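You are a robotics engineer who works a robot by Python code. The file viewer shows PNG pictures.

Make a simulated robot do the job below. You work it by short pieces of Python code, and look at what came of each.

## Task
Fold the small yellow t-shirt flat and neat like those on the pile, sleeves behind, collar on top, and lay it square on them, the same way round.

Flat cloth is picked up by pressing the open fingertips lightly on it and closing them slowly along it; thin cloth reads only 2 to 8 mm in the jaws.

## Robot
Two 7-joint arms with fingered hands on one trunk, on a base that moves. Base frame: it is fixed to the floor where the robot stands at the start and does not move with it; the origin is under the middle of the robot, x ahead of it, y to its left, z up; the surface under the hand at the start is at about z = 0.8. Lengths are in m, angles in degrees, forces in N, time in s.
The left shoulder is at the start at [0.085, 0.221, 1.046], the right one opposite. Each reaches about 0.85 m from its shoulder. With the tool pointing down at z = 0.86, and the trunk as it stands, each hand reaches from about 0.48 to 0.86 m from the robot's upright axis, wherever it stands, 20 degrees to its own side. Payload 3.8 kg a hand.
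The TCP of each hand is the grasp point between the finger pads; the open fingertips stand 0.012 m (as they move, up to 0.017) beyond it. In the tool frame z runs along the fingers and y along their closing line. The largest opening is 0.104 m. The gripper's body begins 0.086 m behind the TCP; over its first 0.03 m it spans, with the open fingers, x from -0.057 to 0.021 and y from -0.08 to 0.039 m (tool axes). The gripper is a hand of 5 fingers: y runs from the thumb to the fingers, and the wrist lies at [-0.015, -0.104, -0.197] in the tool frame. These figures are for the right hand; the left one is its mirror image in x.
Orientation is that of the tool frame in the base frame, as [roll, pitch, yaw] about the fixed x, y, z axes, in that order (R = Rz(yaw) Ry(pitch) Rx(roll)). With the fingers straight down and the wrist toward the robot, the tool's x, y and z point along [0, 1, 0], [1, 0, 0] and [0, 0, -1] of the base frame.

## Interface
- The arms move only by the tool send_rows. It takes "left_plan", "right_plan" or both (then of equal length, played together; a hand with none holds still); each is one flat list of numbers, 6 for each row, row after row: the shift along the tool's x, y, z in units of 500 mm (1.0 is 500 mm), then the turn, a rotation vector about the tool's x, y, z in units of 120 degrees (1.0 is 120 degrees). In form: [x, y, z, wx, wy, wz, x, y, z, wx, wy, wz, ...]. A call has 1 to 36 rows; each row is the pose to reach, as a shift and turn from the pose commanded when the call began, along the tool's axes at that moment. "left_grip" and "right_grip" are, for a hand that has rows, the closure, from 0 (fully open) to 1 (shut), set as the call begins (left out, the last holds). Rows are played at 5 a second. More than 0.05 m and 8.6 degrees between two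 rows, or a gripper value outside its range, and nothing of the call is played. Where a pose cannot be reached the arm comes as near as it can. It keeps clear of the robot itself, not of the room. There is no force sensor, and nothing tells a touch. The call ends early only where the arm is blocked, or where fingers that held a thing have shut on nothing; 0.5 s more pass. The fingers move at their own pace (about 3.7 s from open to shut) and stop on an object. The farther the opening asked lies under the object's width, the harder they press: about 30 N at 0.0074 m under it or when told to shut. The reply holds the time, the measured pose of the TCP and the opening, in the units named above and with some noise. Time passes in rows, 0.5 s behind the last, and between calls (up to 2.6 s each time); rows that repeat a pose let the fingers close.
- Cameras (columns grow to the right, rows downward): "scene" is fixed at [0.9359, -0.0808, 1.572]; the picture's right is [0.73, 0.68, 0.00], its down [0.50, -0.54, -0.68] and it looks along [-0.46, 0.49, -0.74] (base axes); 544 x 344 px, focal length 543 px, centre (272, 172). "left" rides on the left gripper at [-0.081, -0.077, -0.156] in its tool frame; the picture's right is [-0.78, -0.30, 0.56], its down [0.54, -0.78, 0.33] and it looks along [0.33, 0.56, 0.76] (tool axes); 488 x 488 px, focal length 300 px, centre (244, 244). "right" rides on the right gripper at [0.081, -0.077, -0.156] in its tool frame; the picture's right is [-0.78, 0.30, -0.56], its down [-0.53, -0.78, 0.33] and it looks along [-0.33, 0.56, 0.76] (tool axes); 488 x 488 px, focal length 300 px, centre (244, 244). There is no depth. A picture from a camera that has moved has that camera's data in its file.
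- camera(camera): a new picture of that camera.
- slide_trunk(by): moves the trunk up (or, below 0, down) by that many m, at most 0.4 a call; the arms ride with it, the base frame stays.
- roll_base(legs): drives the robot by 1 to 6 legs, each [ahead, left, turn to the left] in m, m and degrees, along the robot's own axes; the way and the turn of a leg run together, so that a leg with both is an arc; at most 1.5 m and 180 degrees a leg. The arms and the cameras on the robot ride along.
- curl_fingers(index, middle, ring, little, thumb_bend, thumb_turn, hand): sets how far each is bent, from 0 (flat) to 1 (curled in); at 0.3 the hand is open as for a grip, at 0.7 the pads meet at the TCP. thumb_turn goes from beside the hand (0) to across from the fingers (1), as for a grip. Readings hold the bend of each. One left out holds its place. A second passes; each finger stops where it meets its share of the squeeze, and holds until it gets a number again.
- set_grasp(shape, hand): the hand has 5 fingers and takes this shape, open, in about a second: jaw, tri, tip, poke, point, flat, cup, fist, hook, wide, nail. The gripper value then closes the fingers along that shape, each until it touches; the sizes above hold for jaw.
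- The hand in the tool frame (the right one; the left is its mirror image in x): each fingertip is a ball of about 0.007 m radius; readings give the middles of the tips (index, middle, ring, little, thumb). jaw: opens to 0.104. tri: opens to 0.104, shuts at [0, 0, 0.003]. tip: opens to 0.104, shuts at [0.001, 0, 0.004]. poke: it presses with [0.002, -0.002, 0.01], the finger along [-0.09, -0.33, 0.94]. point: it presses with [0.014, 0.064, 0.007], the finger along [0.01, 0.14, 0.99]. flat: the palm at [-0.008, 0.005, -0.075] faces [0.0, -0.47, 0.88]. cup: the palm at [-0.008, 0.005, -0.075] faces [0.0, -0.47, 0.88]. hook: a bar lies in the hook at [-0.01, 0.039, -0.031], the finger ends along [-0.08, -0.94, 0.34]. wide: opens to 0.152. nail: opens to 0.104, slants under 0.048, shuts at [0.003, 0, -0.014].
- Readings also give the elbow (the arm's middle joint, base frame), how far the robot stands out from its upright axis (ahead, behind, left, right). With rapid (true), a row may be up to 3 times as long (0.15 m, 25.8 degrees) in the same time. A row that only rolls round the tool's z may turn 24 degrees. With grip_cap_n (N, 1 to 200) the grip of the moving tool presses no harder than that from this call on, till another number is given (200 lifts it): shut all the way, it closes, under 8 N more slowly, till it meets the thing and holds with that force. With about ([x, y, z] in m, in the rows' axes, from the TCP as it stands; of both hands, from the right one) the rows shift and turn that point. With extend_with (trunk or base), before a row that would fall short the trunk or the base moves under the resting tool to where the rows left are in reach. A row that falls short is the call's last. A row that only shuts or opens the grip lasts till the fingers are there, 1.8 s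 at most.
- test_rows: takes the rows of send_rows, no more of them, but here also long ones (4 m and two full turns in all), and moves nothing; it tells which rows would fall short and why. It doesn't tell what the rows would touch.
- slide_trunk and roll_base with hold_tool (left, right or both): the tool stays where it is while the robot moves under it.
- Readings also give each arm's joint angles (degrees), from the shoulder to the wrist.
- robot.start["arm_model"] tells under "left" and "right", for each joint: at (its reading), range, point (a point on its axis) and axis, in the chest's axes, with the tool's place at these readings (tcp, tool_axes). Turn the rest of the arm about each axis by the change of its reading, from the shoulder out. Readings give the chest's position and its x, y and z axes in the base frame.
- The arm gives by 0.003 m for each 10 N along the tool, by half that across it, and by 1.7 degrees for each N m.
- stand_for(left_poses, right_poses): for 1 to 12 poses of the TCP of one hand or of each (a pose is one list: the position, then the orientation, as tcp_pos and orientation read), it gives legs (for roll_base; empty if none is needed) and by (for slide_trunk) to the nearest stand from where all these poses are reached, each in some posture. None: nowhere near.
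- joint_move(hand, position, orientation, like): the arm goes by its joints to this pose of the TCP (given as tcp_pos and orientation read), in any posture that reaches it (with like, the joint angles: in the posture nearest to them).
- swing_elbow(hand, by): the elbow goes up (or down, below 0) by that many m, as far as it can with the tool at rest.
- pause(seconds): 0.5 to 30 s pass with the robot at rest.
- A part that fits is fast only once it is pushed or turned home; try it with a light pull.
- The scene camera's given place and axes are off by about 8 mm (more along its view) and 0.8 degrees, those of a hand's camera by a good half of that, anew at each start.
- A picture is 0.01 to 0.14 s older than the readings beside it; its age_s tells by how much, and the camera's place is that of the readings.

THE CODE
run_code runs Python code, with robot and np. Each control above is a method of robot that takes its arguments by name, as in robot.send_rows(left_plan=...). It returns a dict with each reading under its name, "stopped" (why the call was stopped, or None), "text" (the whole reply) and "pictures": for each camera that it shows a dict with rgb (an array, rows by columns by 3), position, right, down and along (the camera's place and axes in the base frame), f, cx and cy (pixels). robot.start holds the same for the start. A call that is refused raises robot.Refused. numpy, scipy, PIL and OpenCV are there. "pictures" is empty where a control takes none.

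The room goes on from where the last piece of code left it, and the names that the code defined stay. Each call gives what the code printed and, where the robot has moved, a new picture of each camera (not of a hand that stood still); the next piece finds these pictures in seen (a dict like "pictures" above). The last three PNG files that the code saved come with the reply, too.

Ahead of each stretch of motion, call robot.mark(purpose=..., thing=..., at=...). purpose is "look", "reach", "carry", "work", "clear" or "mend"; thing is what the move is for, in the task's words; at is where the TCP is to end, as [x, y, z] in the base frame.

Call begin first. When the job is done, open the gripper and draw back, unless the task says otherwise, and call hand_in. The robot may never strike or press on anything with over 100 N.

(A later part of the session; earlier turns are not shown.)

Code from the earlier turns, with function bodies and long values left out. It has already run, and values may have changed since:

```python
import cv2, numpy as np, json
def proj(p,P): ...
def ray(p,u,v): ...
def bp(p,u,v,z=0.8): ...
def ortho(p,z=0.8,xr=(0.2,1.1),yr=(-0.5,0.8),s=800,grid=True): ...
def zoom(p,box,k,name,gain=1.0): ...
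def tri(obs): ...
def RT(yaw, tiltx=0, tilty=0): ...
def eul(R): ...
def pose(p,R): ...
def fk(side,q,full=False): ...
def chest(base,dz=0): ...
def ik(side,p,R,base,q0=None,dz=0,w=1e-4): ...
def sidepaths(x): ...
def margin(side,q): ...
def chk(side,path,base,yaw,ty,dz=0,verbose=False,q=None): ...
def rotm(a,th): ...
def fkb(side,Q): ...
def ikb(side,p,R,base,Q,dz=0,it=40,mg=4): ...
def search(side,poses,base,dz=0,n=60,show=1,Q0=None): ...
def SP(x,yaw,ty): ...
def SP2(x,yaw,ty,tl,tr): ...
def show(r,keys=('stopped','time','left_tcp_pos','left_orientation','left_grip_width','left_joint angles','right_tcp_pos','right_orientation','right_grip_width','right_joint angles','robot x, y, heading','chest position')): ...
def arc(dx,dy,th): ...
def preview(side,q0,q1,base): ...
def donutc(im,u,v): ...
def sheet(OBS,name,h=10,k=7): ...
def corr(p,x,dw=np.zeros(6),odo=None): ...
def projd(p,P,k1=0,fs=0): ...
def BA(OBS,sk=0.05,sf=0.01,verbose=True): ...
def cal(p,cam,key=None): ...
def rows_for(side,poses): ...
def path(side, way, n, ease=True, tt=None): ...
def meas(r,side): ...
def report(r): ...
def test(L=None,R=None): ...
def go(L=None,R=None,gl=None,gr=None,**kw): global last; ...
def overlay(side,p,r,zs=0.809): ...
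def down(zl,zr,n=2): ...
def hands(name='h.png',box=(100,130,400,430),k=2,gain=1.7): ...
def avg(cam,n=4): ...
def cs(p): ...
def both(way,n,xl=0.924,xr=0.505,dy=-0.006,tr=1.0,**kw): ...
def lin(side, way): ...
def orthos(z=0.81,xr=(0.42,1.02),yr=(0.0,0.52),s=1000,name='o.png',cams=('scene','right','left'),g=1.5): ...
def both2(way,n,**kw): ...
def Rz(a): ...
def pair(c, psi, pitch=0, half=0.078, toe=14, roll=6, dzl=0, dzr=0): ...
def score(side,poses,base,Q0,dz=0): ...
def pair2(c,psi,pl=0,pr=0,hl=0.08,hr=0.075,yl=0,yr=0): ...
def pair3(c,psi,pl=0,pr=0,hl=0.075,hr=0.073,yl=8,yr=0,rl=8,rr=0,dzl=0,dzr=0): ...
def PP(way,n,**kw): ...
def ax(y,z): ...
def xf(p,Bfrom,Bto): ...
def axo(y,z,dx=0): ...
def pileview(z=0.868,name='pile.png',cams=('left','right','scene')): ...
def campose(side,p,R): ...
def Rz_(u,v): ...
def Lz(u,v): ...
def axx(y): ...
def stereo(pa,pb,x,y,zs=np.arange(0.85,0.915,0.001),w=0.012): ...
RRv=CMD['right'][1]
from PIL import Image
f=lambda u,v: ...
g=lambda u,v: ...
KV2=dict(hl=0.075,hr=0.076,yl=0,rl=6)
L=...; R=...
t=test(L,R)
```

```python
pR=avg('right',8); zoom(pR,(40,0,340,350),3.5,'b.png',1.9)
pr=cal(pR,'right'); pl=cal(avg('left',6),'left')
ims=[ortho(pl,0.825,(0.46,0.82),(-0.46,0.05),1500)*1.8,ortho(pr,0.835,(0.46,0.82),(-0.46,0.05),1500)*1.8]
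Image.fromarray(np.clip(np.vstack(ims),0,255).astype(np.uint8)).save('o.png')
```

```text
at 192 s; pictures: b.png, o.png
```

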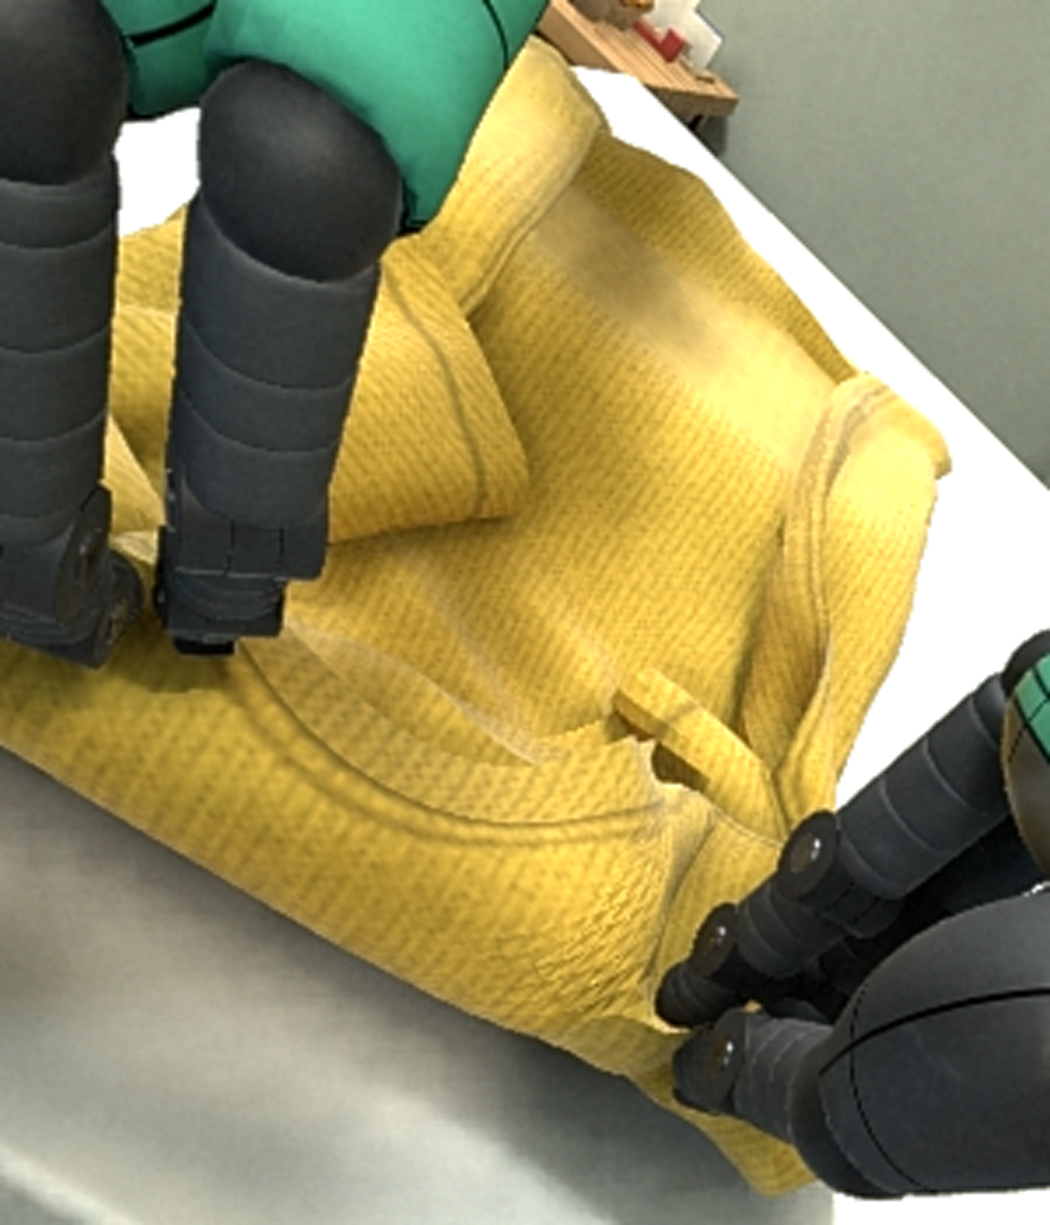

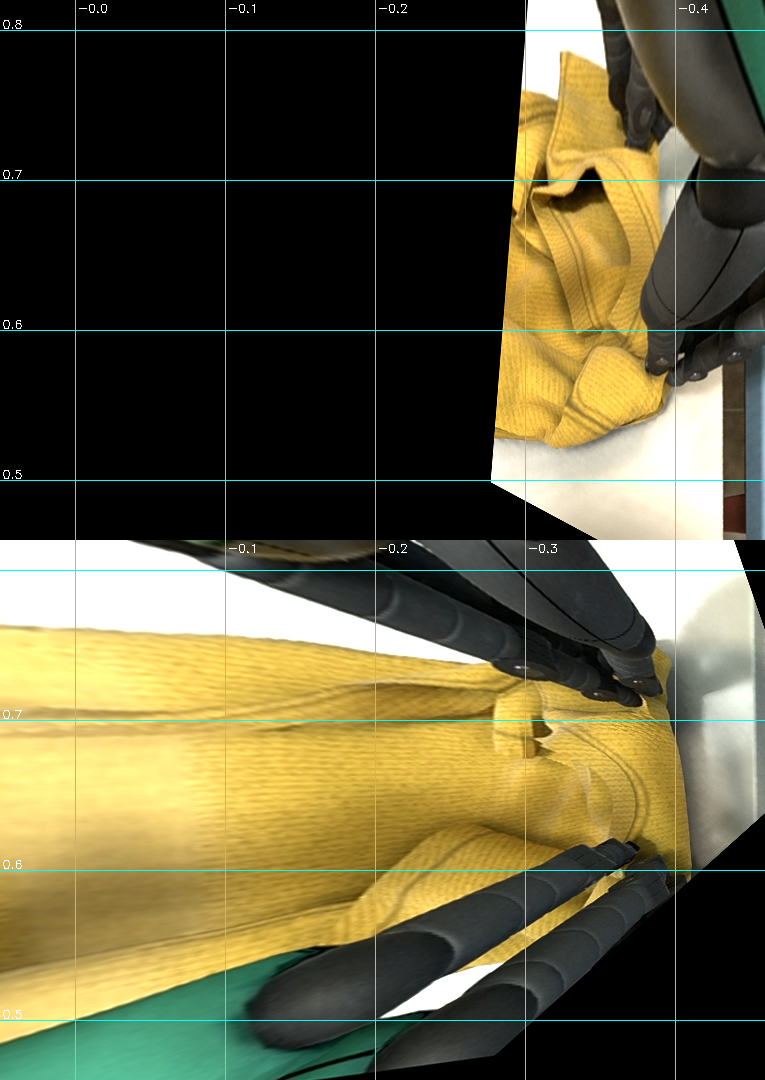

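```python
L,R=PP([((axx(-0.362),-0.362,0.826),97,12,20,KV2)],4)
t=test(L,R)
if 'every row' in t['text']:
    go(L,R)
    L,R=PP([((axx(-0.368),-0.368,0.832),97,12,20,KV2),((axx(-0.36),-0.36,0.87),97,6,18,KV2),((axx(-0.28),-0.28,0.98),97,-8,4,dict(hl=0.085,hr=0.09,yl=0,rl=6))],14,tt=[0,0.3,0.55,1])
    t=test(L,R)
    if 'every row' in t['text']:
        robot.mark(purpose='look',thing='the opened yellow t-shirt, to plan the tuck of its sleeves',at=[0.64,-0.28,0.98])
        go(L,R,0.5,0.5)
        p=avg('left',4); zoom(p,(60,160,488,488),3,'a.png',1.8)
        p=avg('right',4); zoom(p,(0,60,340,440),3,'b.png',1.8)
```

```text
every row is in reach
left fingertips at the last pose, as now bent (base frame): [[0.566, -0.376, 0.819], [0.583, -0.372, 0.822], [0.598, -0.368, 0.829], [0.614, -0.372, 0.841], [0.571, -0.364, 0.824]]
right fingertips at the last pose, as now bent (base frame): [[0.714, -0.349, 0.824], [0.733, -0.349, 0.822], [0.749, -0.349, 0.825], [0.764, -0.35, 0.838], [0.723, -0.357, 0.821]]
t 192.8 stopped None
  left cmd [ 0.5721 -0.3711  0.826 ] err mm [-0.6 -0.7  0.2] rot [-0.1 -0.1 -0.4] w 0.0 q [106, -5, -91, 86, 86, -64, -2]
     tips [[-0.0076, 0.005, 0.0044], [0.0111, 0.0031, 0.0035], [0.0262, -0.0007, -0.0001], [0.0431, 0.0023, -0.0124], [0.0, -0.0065, 0.003]]
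  right cmd [ 0.722  -0.3527  0.826 ] err mm [-0.6 -0.4  0.3] rot [-0.   0.1  0. ] w 0.0 q [69, 55, -48, 79, 123, -81, -76]
     tips [[0.0067, 0.003, 0.0034], [-0.012, 0.0017, 0.0048], [-0.0268, 0.0002, 0.0012], [-0.0417, 0.0018, -0.012], [-0.001, -0.0065, 0.003]]
every row is in reach
left fingertips at the last pose, as now bent (base frame): [[0.547, -0.297, 0.975], [0.564, -0.293, 0.977], [0.579, -0.286, 0.982], [0.593, -0.285, 0.996], [0.552, -0.284, 0.976]]
right fingertips at the last pose, as now bent (base frame): [[0.719, -0.267, 0.976], [0.738, -0.266, 0.975], [0.753, -0.266, 0.979], [0.768, -0.263, 0.992], [0.728, -0.275, 0.977]]
t 196.3 stopped None
  left cmd [ 0.5528 -0.2904  0.98  ] err mm [-0.1 -0.3  0. ] rot [ 0.1  0.1 -0. ] w 0.0521 q [108, 22, -73, 111, 94, -61, -1]
     tips [[-0.0055, 0.0322, 0.0043], [0.011, 0.0328, 0.004], [0.0267, 0.0331, 0.0008], [0.042, 0.0364, -0.0117], [0.0005, -0.0341, 0.0027]]
  right cmd [ 0.7265 -0.269   0.98  ] err mm [0.6 0.  0.1] rot [-0.1  0.1  0. ] w 0.051 q [96, 40, -53, 78, 108, -92, -48]
     tips [[0.0062, 0.0336, 0.0041], [-0.0108, 0.0329, 0.0047], [-0.0271, 0.0338, 0.0002], [-0.0418, 0.0361, -0.0122], [-0.0006, -0.0341, 0.0028]]
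at 196 s; pictures: scene, right, left, a.png, b.png
```

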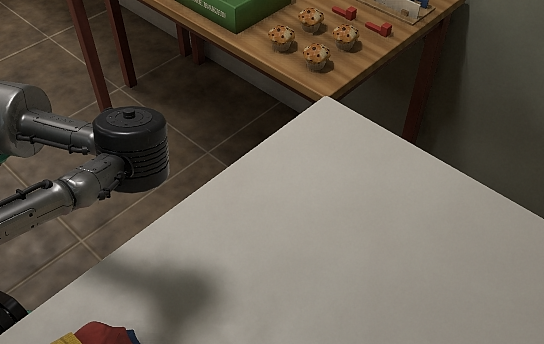

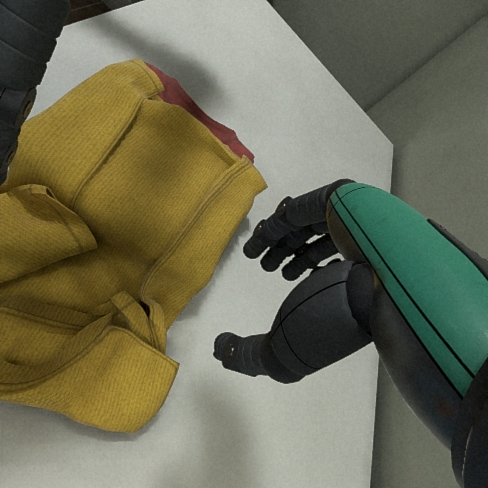

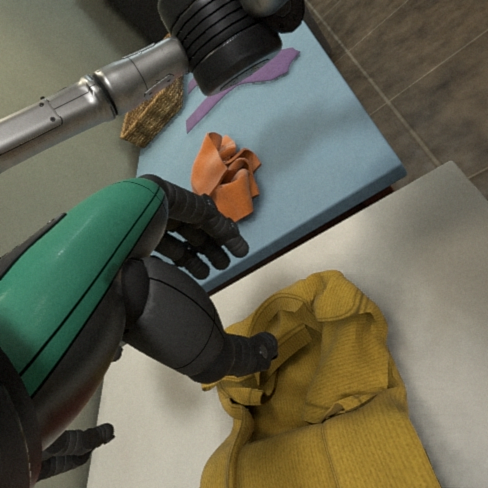

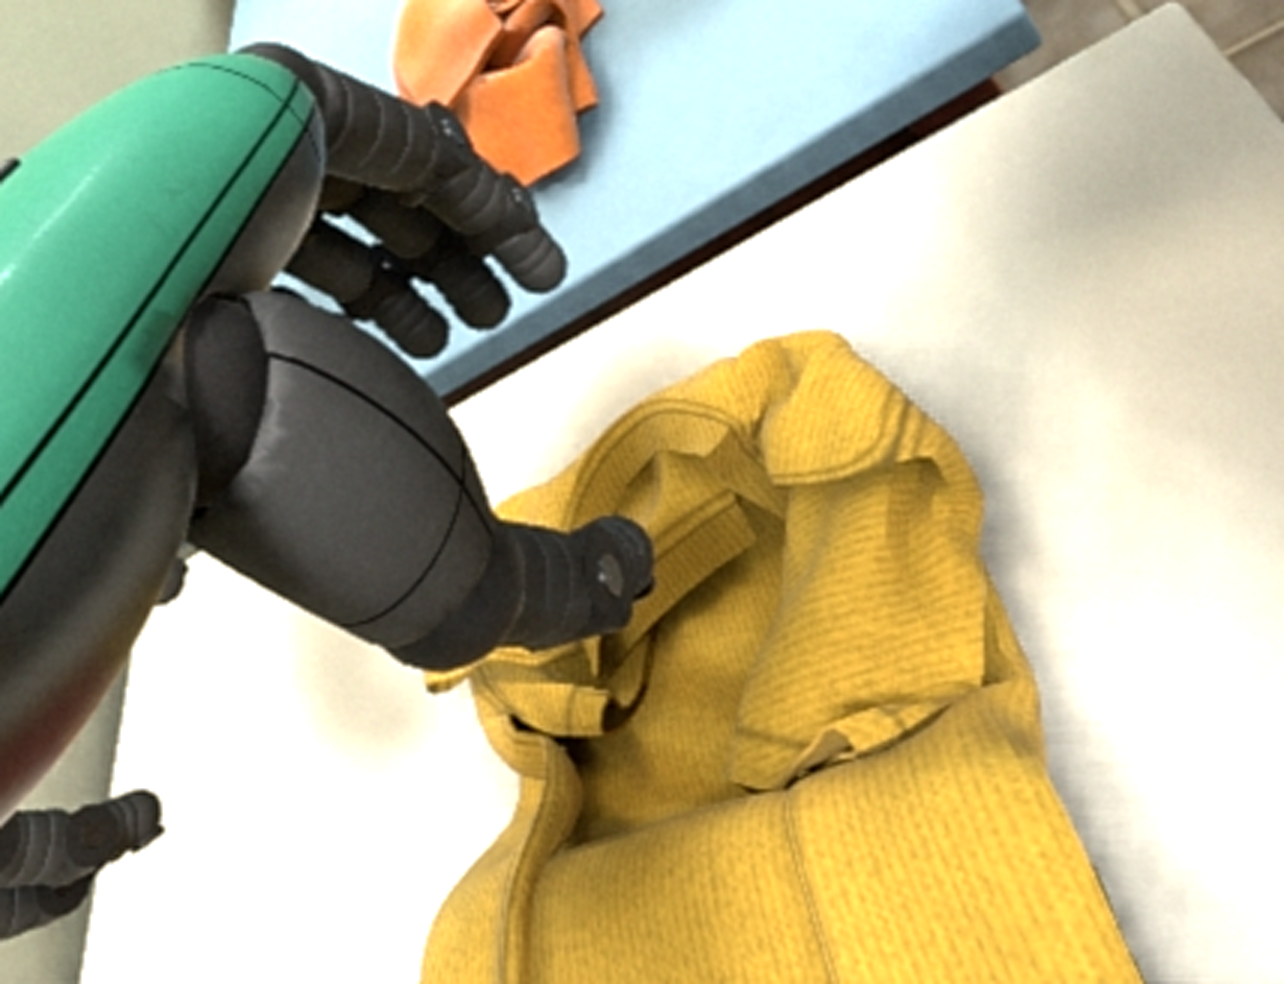

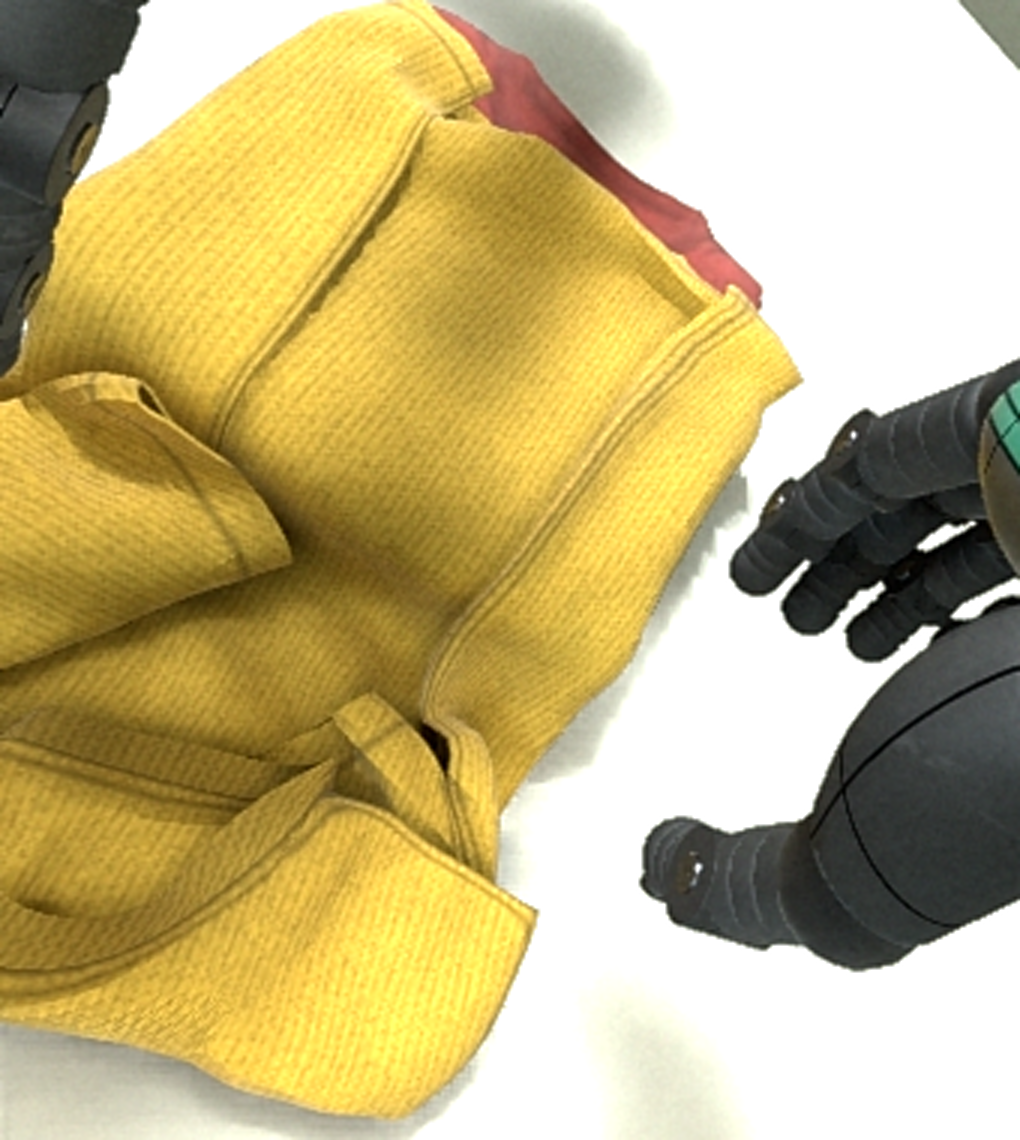

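```python
pr=cal(avg('right',8),'right'); pl=cal(avg('left',8),'left')
a=ortho(pr,0.868,(0.46,0.80),(-0.44,0.06),2000)*1.8; b=ortho(pr,0.825,(0.46,0.80),(-0.44,0.06),2000)*1.8; c=ortho(pl,0.825,(0.46,0.80),(-0.44,0.06),2000)*1.8; d=ortho(pl,0.868,(0.46,0.80),(-0.44,0.06),2000)*1.8
q=np.array([(0.705,0.027),(0.728,-0.193),(0.533,-0.215),(0.505,0.008)])
def fin(im):
    im=np.clip(im,0,255).astype(np.uint8); cv2.polylines(im,[np.c_[(0.06-q[:,1])*2000,(0.8-q[:,0])*2000].astype(np.int32)],True,(255,0,255),1); return im
Image.fromarray(np.vstack([fin(a),fin(d)])).save('o1.png'); Image.fromarray(np.vstack([fin(b),fin(c)])).save('o2.png')
```

```text
at 196 s; pictures: o1.png, o2.png
```

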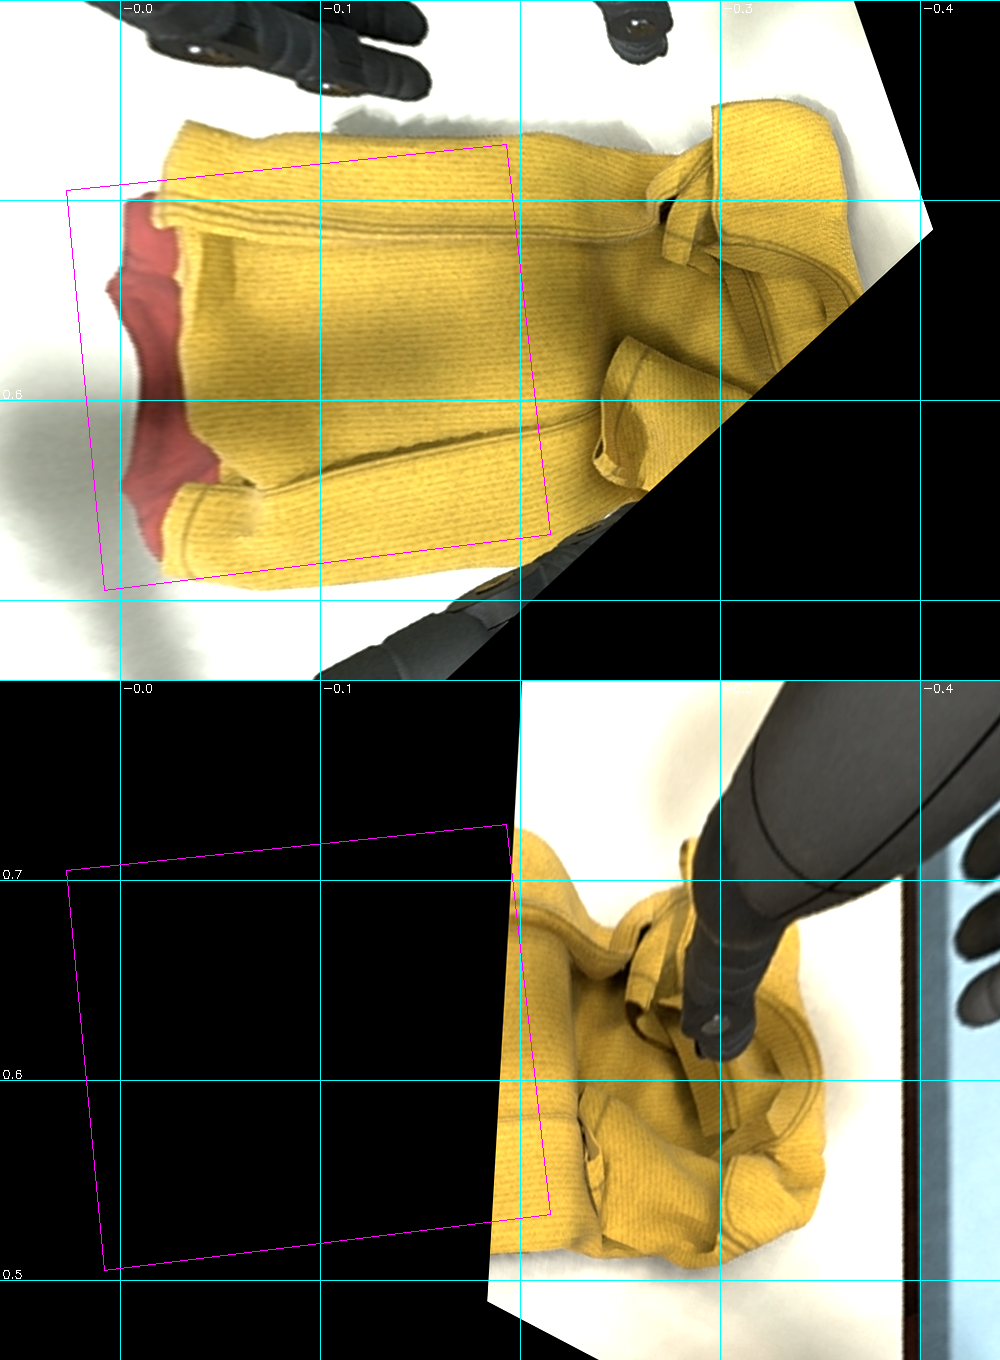

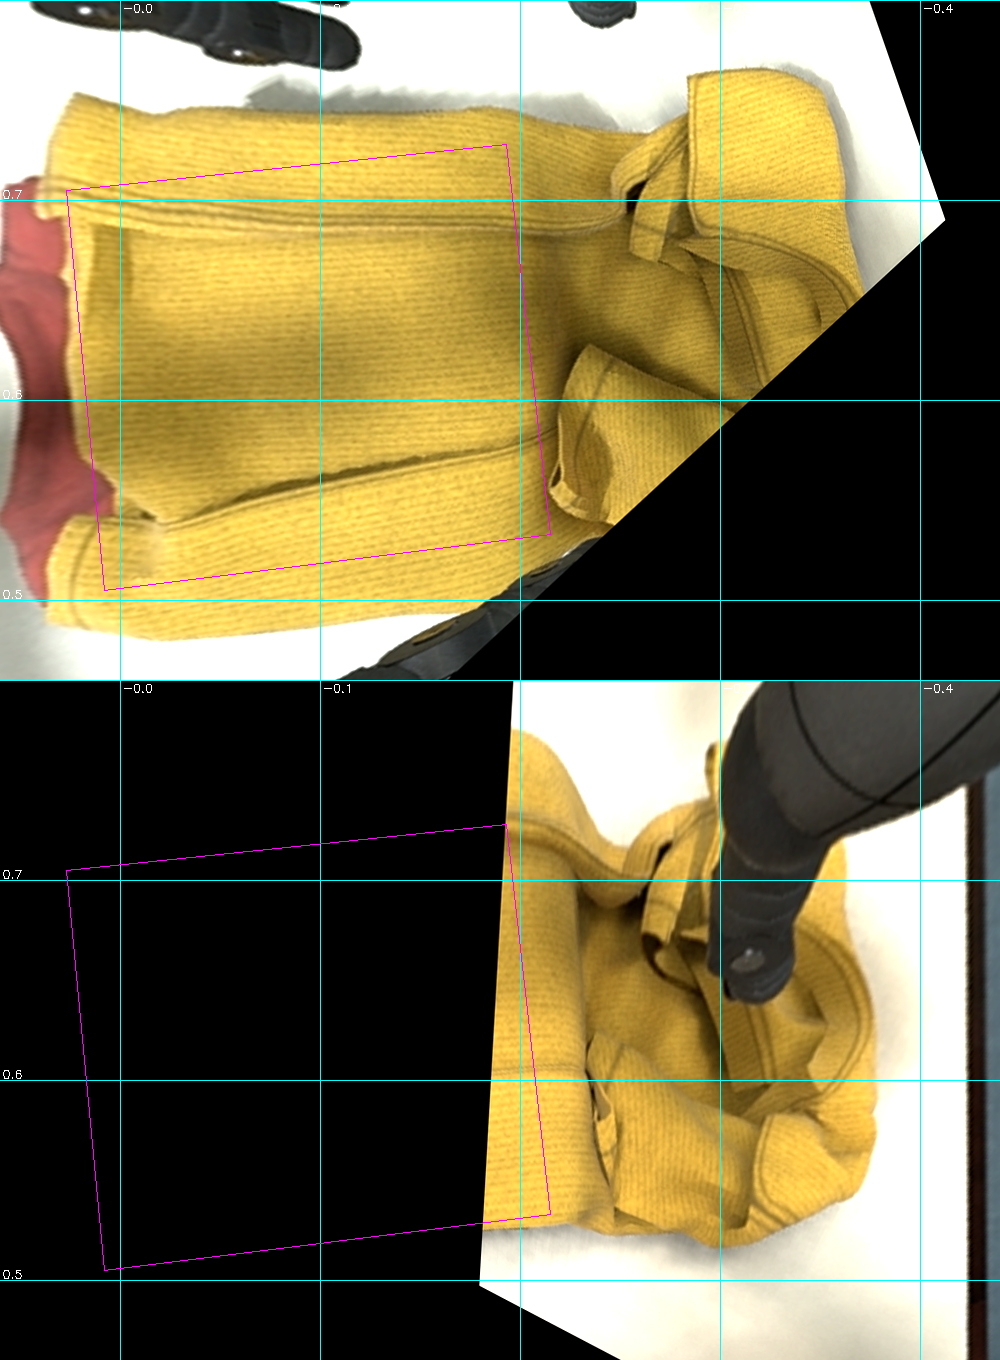

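```python
RL0=pair3((0.6,0,0.9),97,-4,0,hl=0.08,hr=0.08,yl=0,rl=6)[0][1]
L=path('left',[((0.54,-0.16,0.965),RL0),((0.529,-0.062,0.925),RL0)],12)
R=path('right',[((0.715,-0.15,0.965),RRv),((0.706,-0.058,0.925),RRv)],12)
t=test(L,R)
if 'every row' in t['text']:
    robot.mark(purpose='mend',thing='the two side flaps at the hem of the yellow t-shirt',at=[0.617,-0.06,0.925])
    go(L,R,0.64,0.64)
    p=avg('left',4); zoom(p,(60,200,440,488),3,'a.png',1.8)
    p=avg('right',4); zoom(p,(0,60,340,440),3,'b.png',1.8)
    pileview(0.872,cams=('left','right'))
```

```text
every row is in reach
left fingertips at the last pose, as now bent (base frame): [[0.527, -0.096, 0.923], [0.544, -0.094, 0.924], [0.559, -0.092, 0.929], [0.573, -0.092, 0.944], [0.525, -0.029, 0.92]]
right fingertips at the last pose, as now bent (base frame): [[0.696, -0.026, 0.921], [0.713, -0.024, 0.921], [0.728, -0.021, 0.925], [0.743, -0.017, 0.937], [0.71, -0.092, 0.922]]
t 199.2 stopped None
  left cmd [ 0.529 -0.062  0.925] err mm [-0.2 -0.3 -0.1] rot [-0.3 -0.1 -0. ] w 0.0372 q [95, 66, -66, 129, 111, -65, -31]
     tips [[-0.0062, 0.0249, 0.0043], [0.0104, 0.0261, 0.004], [0.027, 0.0269, 0.0008], [0.042, 0.0279, -0.013], [0.0, -0.0274, 0.0028]]
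  right cmd [ 0.706 -0.058  0.925] err mm [-0.4 -0.1 -0.8] rot [-0.2 -0.1  0.1] w 0.0361 q [99, 13, -66, 68, 97, -79, -37]
     tips [[0.0056, 0.0259, 0.0044], [-0.0108, 0.0257, 0.0041], [-0.0272, 0.0261, 0.0], [-0.0425, 0.0282, -0.0113], [0.0, -0.0267, 0.0031]]
at 199 s; pictures: scene, right, left, a.png, b.png, pile.png
```

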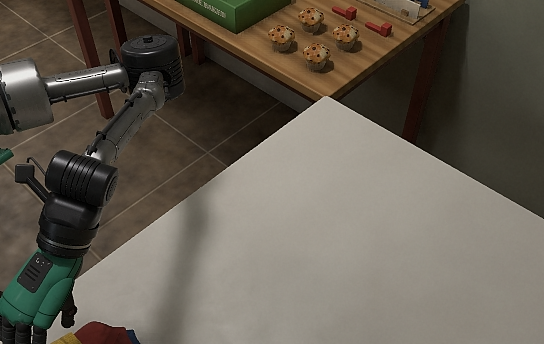

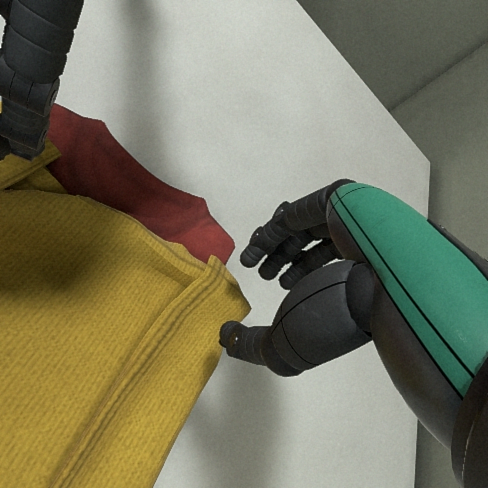

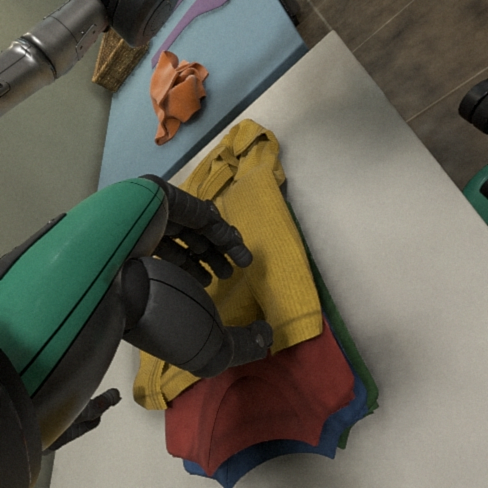

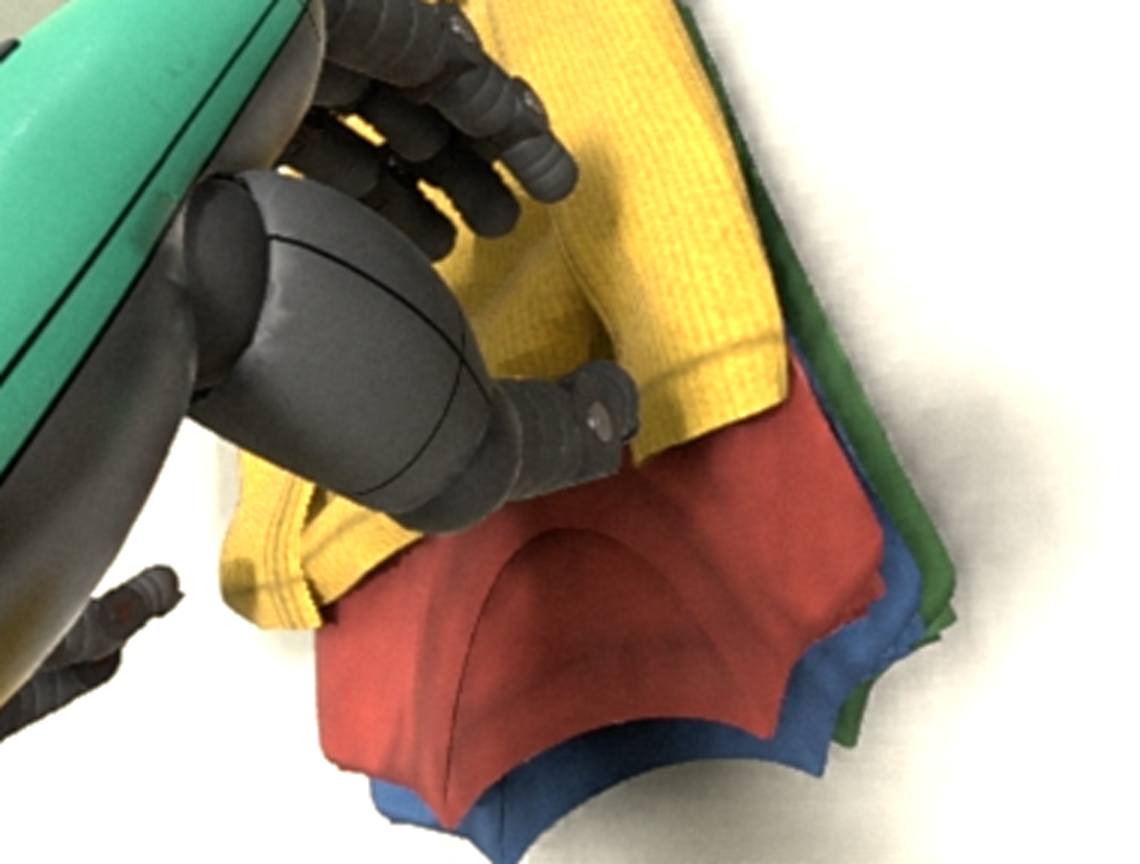

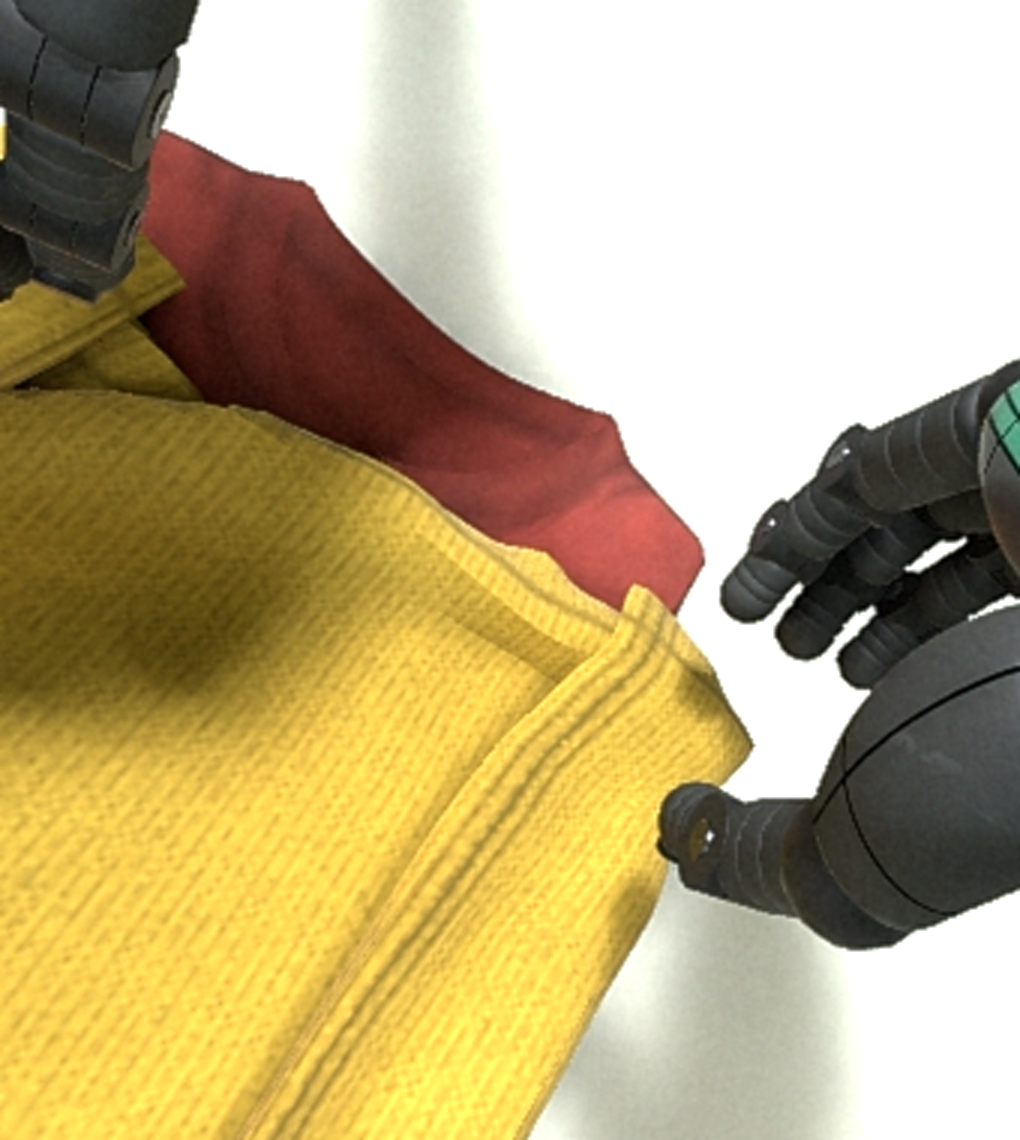

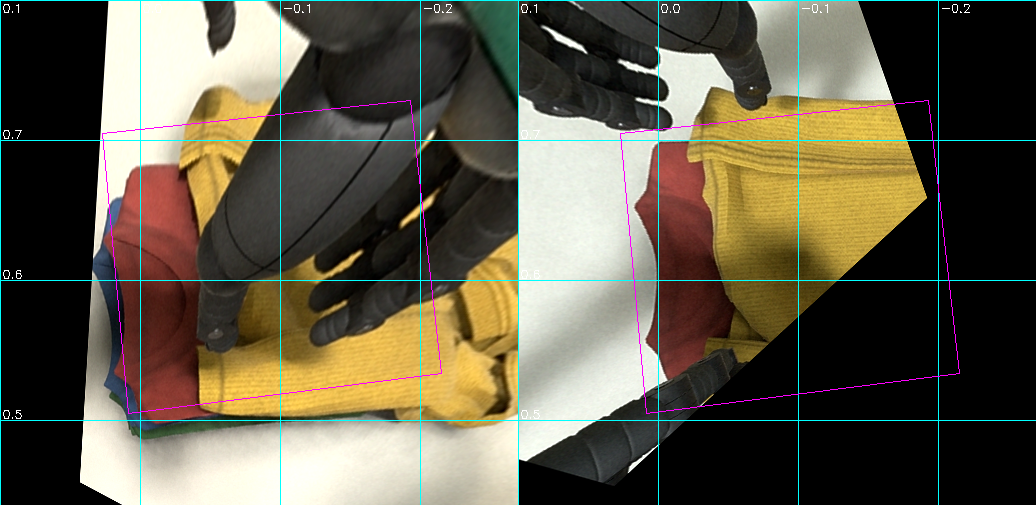

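```python
prA,plA=pr,pl
pr=cal(avg('right',6),'right'); pl=cal(avg('left',6),'left')
f=lambda u,v:(60+u/3,200+v/3); g=lambda u,v:(u/3,60+v/3)
print('far flap in',tri([(pl,*f(320,628)),(pr,*g(637,585)),(prA,*g(735,287))]))
print('far flap out',tri([(pl,*f(222,590)),(pr,*g(752,745)),(prA,*g(802,380))]))
print('near flap in',tri([(pl,*f(637,464)),(pr,*g(186,286)),(prA,*g(492,90))]))
print('near flap out',tri([(pl,*f(785,402)),(prA,*g(425,0))]))
print('red tip far',tri([(pl,*f(452,828)),(pr,*g(612,417)),(prA,*g(705,212))]))
print('red tip near',tri([(pl,*f(770,738)),(pr,*g(310,184)),(prA,*g(527,58))]))
print('red corner far',tri([(pl,*f(325,760)),(pr,*g(703,545)),(prA,*g(762,293))]))
```

```text
far flap in (array([ 0.6862, -0.0244,  0.8716]), [array([-3.9,  4.3]), array([-1.6,  2.9]), array([-2.3, -0.6])])
far flap out (array([ 0.7353, -0.0446,  0.8758]), [array([-3.6,  4.2]), array([-2.8,  4. ]), array([-1.6, -0.9])])
near flap in (array([ 0.5582, -0.0375,  0.8698]), [array([-3.7,  6. ]), array([-4.5,  1.6]), array([-2. , -0.9])])
near flap out (array([ 0.5152, -0.0371,  0.8756]), [array([-7.9,  8.5]), array([-6.8, -2. ])])
red tip far (array([0.6551, 0.0306, 0.8514]), [array([-4.1,  4.8]), array([-1.4,  1.7]), array([-1.9, -0.3])])
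red tip near (array([0.5492, 0.0223, 0.8513]), [array([-3.1,  5.5]), array([-2.9,  1.2]), array([-1.2, -0.5])])
red corner far (array([0.7011, 0.0093, 0.8576]), [array([-2.6,  4. ]), array([-1.7,  3.7]), array([-1.1, -1.3])])
at 199 s; pictures: none, as the robot has not moved
```

```python
RL0=pair3((0.6,0,0.9),97,0,0,hl=0.08,hr=0.08,yl=0,rl=6)[0][1]
pL=np.array([0.527,-0.074,0.881]); pRr=np.array([0.703,-0.066,0.882])
L=path('left',[(pL+[0,0.001,0.015],RL0),(pL,RL0)],6)
R=path('right',[(pRr+[0,0.001,0.015],RRv),(pRr,RRv)],6)
t=test(L,R)
if 'every row' in t['text']:
    go(L,R)
    p=avg('left',4); zoom(p,(90,200,380,430),4,'a.png',1.8)
    p=avg('right',4); zoom(p,(130,190,330,400),4,'b.png',1.8)
```

```text
every row is in reach
left fingertips at the last pose, as now bent (base frame): [[0.524, -0.1, 0.876], [0.541, -0.099, 0.878], [0.557, -0.098, 0.883], [0.57, -0.097, 0.897], [0.524, -0.048, 0.878]]
right fingertips at the last pose, as now bent (base frame): [[0.694, -0.041, 0.878], [0.71, -0.039, 0.878], [0.726, -0.037, 0.882], [0.741, -0.033, 0.894], [0.706, -0.093, 0.879]]
t 200.8 stopped None
  left cmd [ 0.527 -0.074  0.881] err mm [-0.7 -1.   0.2] rot [-0.2 -0.  -0.1] w 0.0372 q [92, 63, -70, 131, 102, -64, -27]
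     tips [[-0.0062, 0.0249, 0.0043], [0.0104, 0.0261, 0.004], [0.027, 0.0269, 0.0008], [0.042, 0.0279, -0.013], [0.0, -0.0274, 0.0028]]
  right cmd [ 0.703 -0.066  0.882] err mm [ 0.2 -0.3  0.3] rot [-0.1 -0.1 -0. ] w 0.0364 q [94, 16, -66, 72, 95, -76, -37]
     tips [[0.0056, 0.0259, 0.0044], [-0.0108, 0.0257, 0.0041], [-0.0272, 0.0261, 0.0], [-0.0425, 0.0282, -0.0113], [0.0, -0.0267, 0.0031]]
at 201 s; pictures: scene, right, left, a.png, b.png
```

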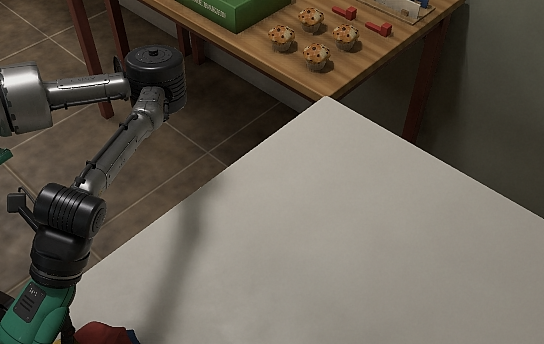

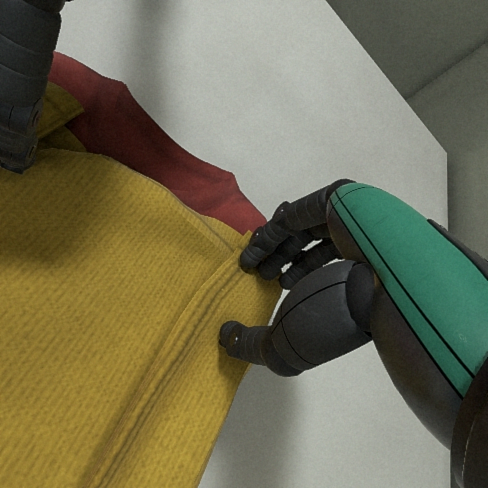

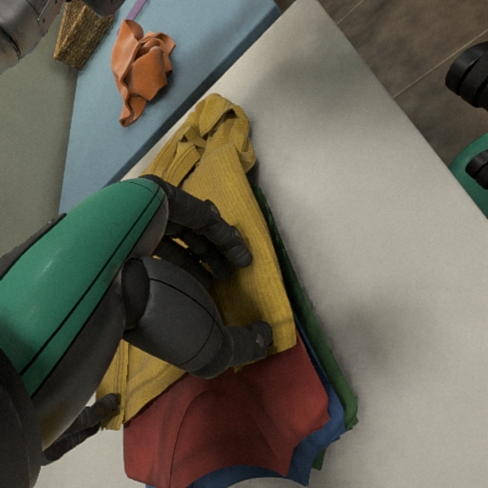

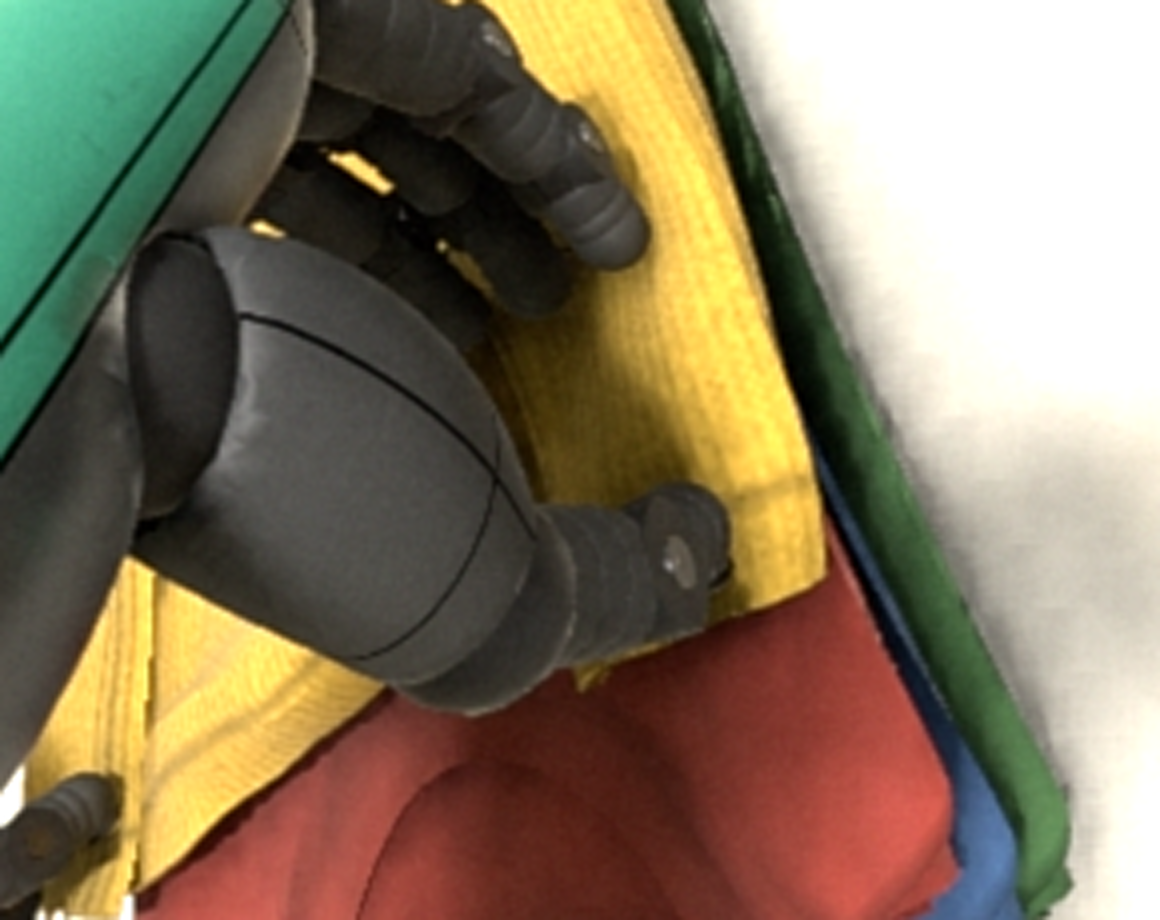

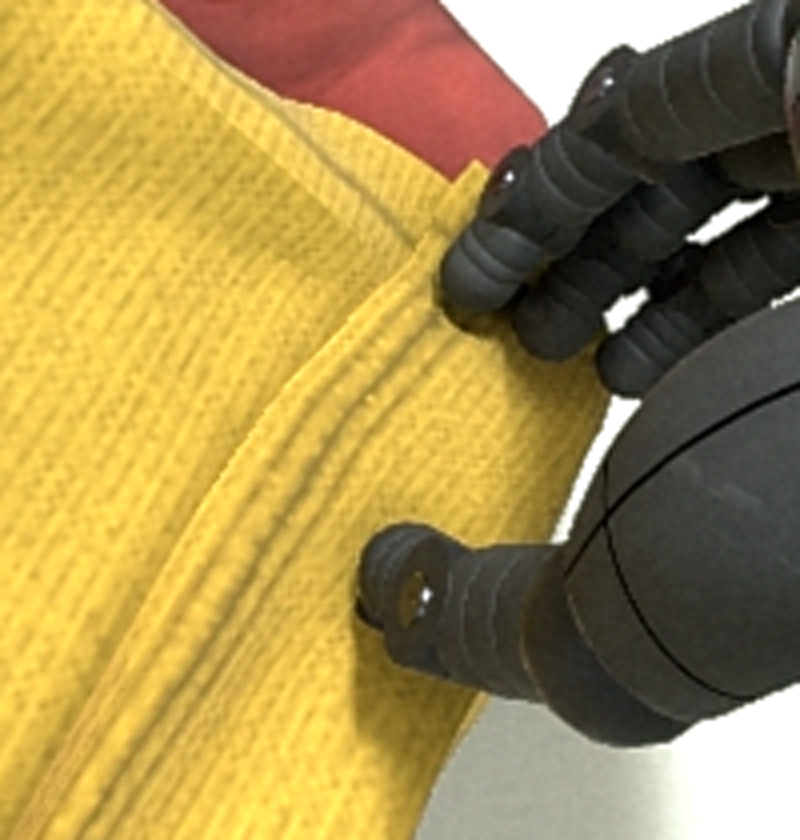

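```python
L=lin('left',[(2,pL+[0,0.001,-0.003],RL0),(4,pL+[0,0.004,-0.003],RL0),(2,pL+[0,0.004,-0.002],RL0),(4,pL+[-0.008,0.008,0.026],RL0)])
R=lin('right',[(2,pRr+[0,0.001,-0.003],RRv),(4,pRr+[0,0.004,-0.003],RRv),(2,pRr+[0,0.004,-0.002],RRv),(4,pRr+[0.006,0.008,0.026],RRv)])
t=test(L,R)
if 'every row' in t['text']:
    go(L,R,1.0,1.0)
    p=avg('left',4); zoom(p,(60,200,400,488),3,'a.png',1.8)
    p=avg('right',4); zoom(p,(0,100,340,440),3,'b.png',1.8)
```

```text
every row is in reach
left fingertips at the last pose, as now bent (base frame): [[0.516, -0.092, 0.902], [0.533, -0.091, 0.904], [0.549, -0.09, 0.909], [0.562, -0.089, 0.923], [0.516, -0.04, 0.904]]
right fingertips at the last pose, as now bent (base frame): [[0.7, -0.033, 0.904], [0.716, -0.031, 0.904], [0.732, -0.029, 0.908], [0.747, -0.025, 0.92], [0.712, -0.085, 0.905]]
t 203.6 stopped None
  left cmd [ 0.519 -0.066  0.907] err mm [-0.6 -0.3  0.2] rot [-0.2 -0.  -0. ] w 0.0 q [94, 64, -66, 132, 106, -67, -27]
     tips [[-0.0068, 0.002, 0.0038], [0.0089, 0.002, 0.0049], [0.0275, -0.0004, -0.0002], [0.0433, 0.0016, -0.0123], [-0.0007, -0.0076, 0.0046]]
  right cmd [ 0.709 -0.058  0.908] err mm [-0.1  0.1  0.1] rot [-0.1 -0.1  0.1] w 0.0 q [97, 13, -65, 68, 95, -78, -38]
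     tips [[0.0073, 0.006, 0.0052], [-0.0109, 0.005, 0.0054], [-0.0271, 0.0006, 0.0003], [-0.0433, 0.0013, -0.0132], [-0.0013, -0.0049, 0.0025]]
at 204 s; pictures: scene, right, left, a.png, b.png
```

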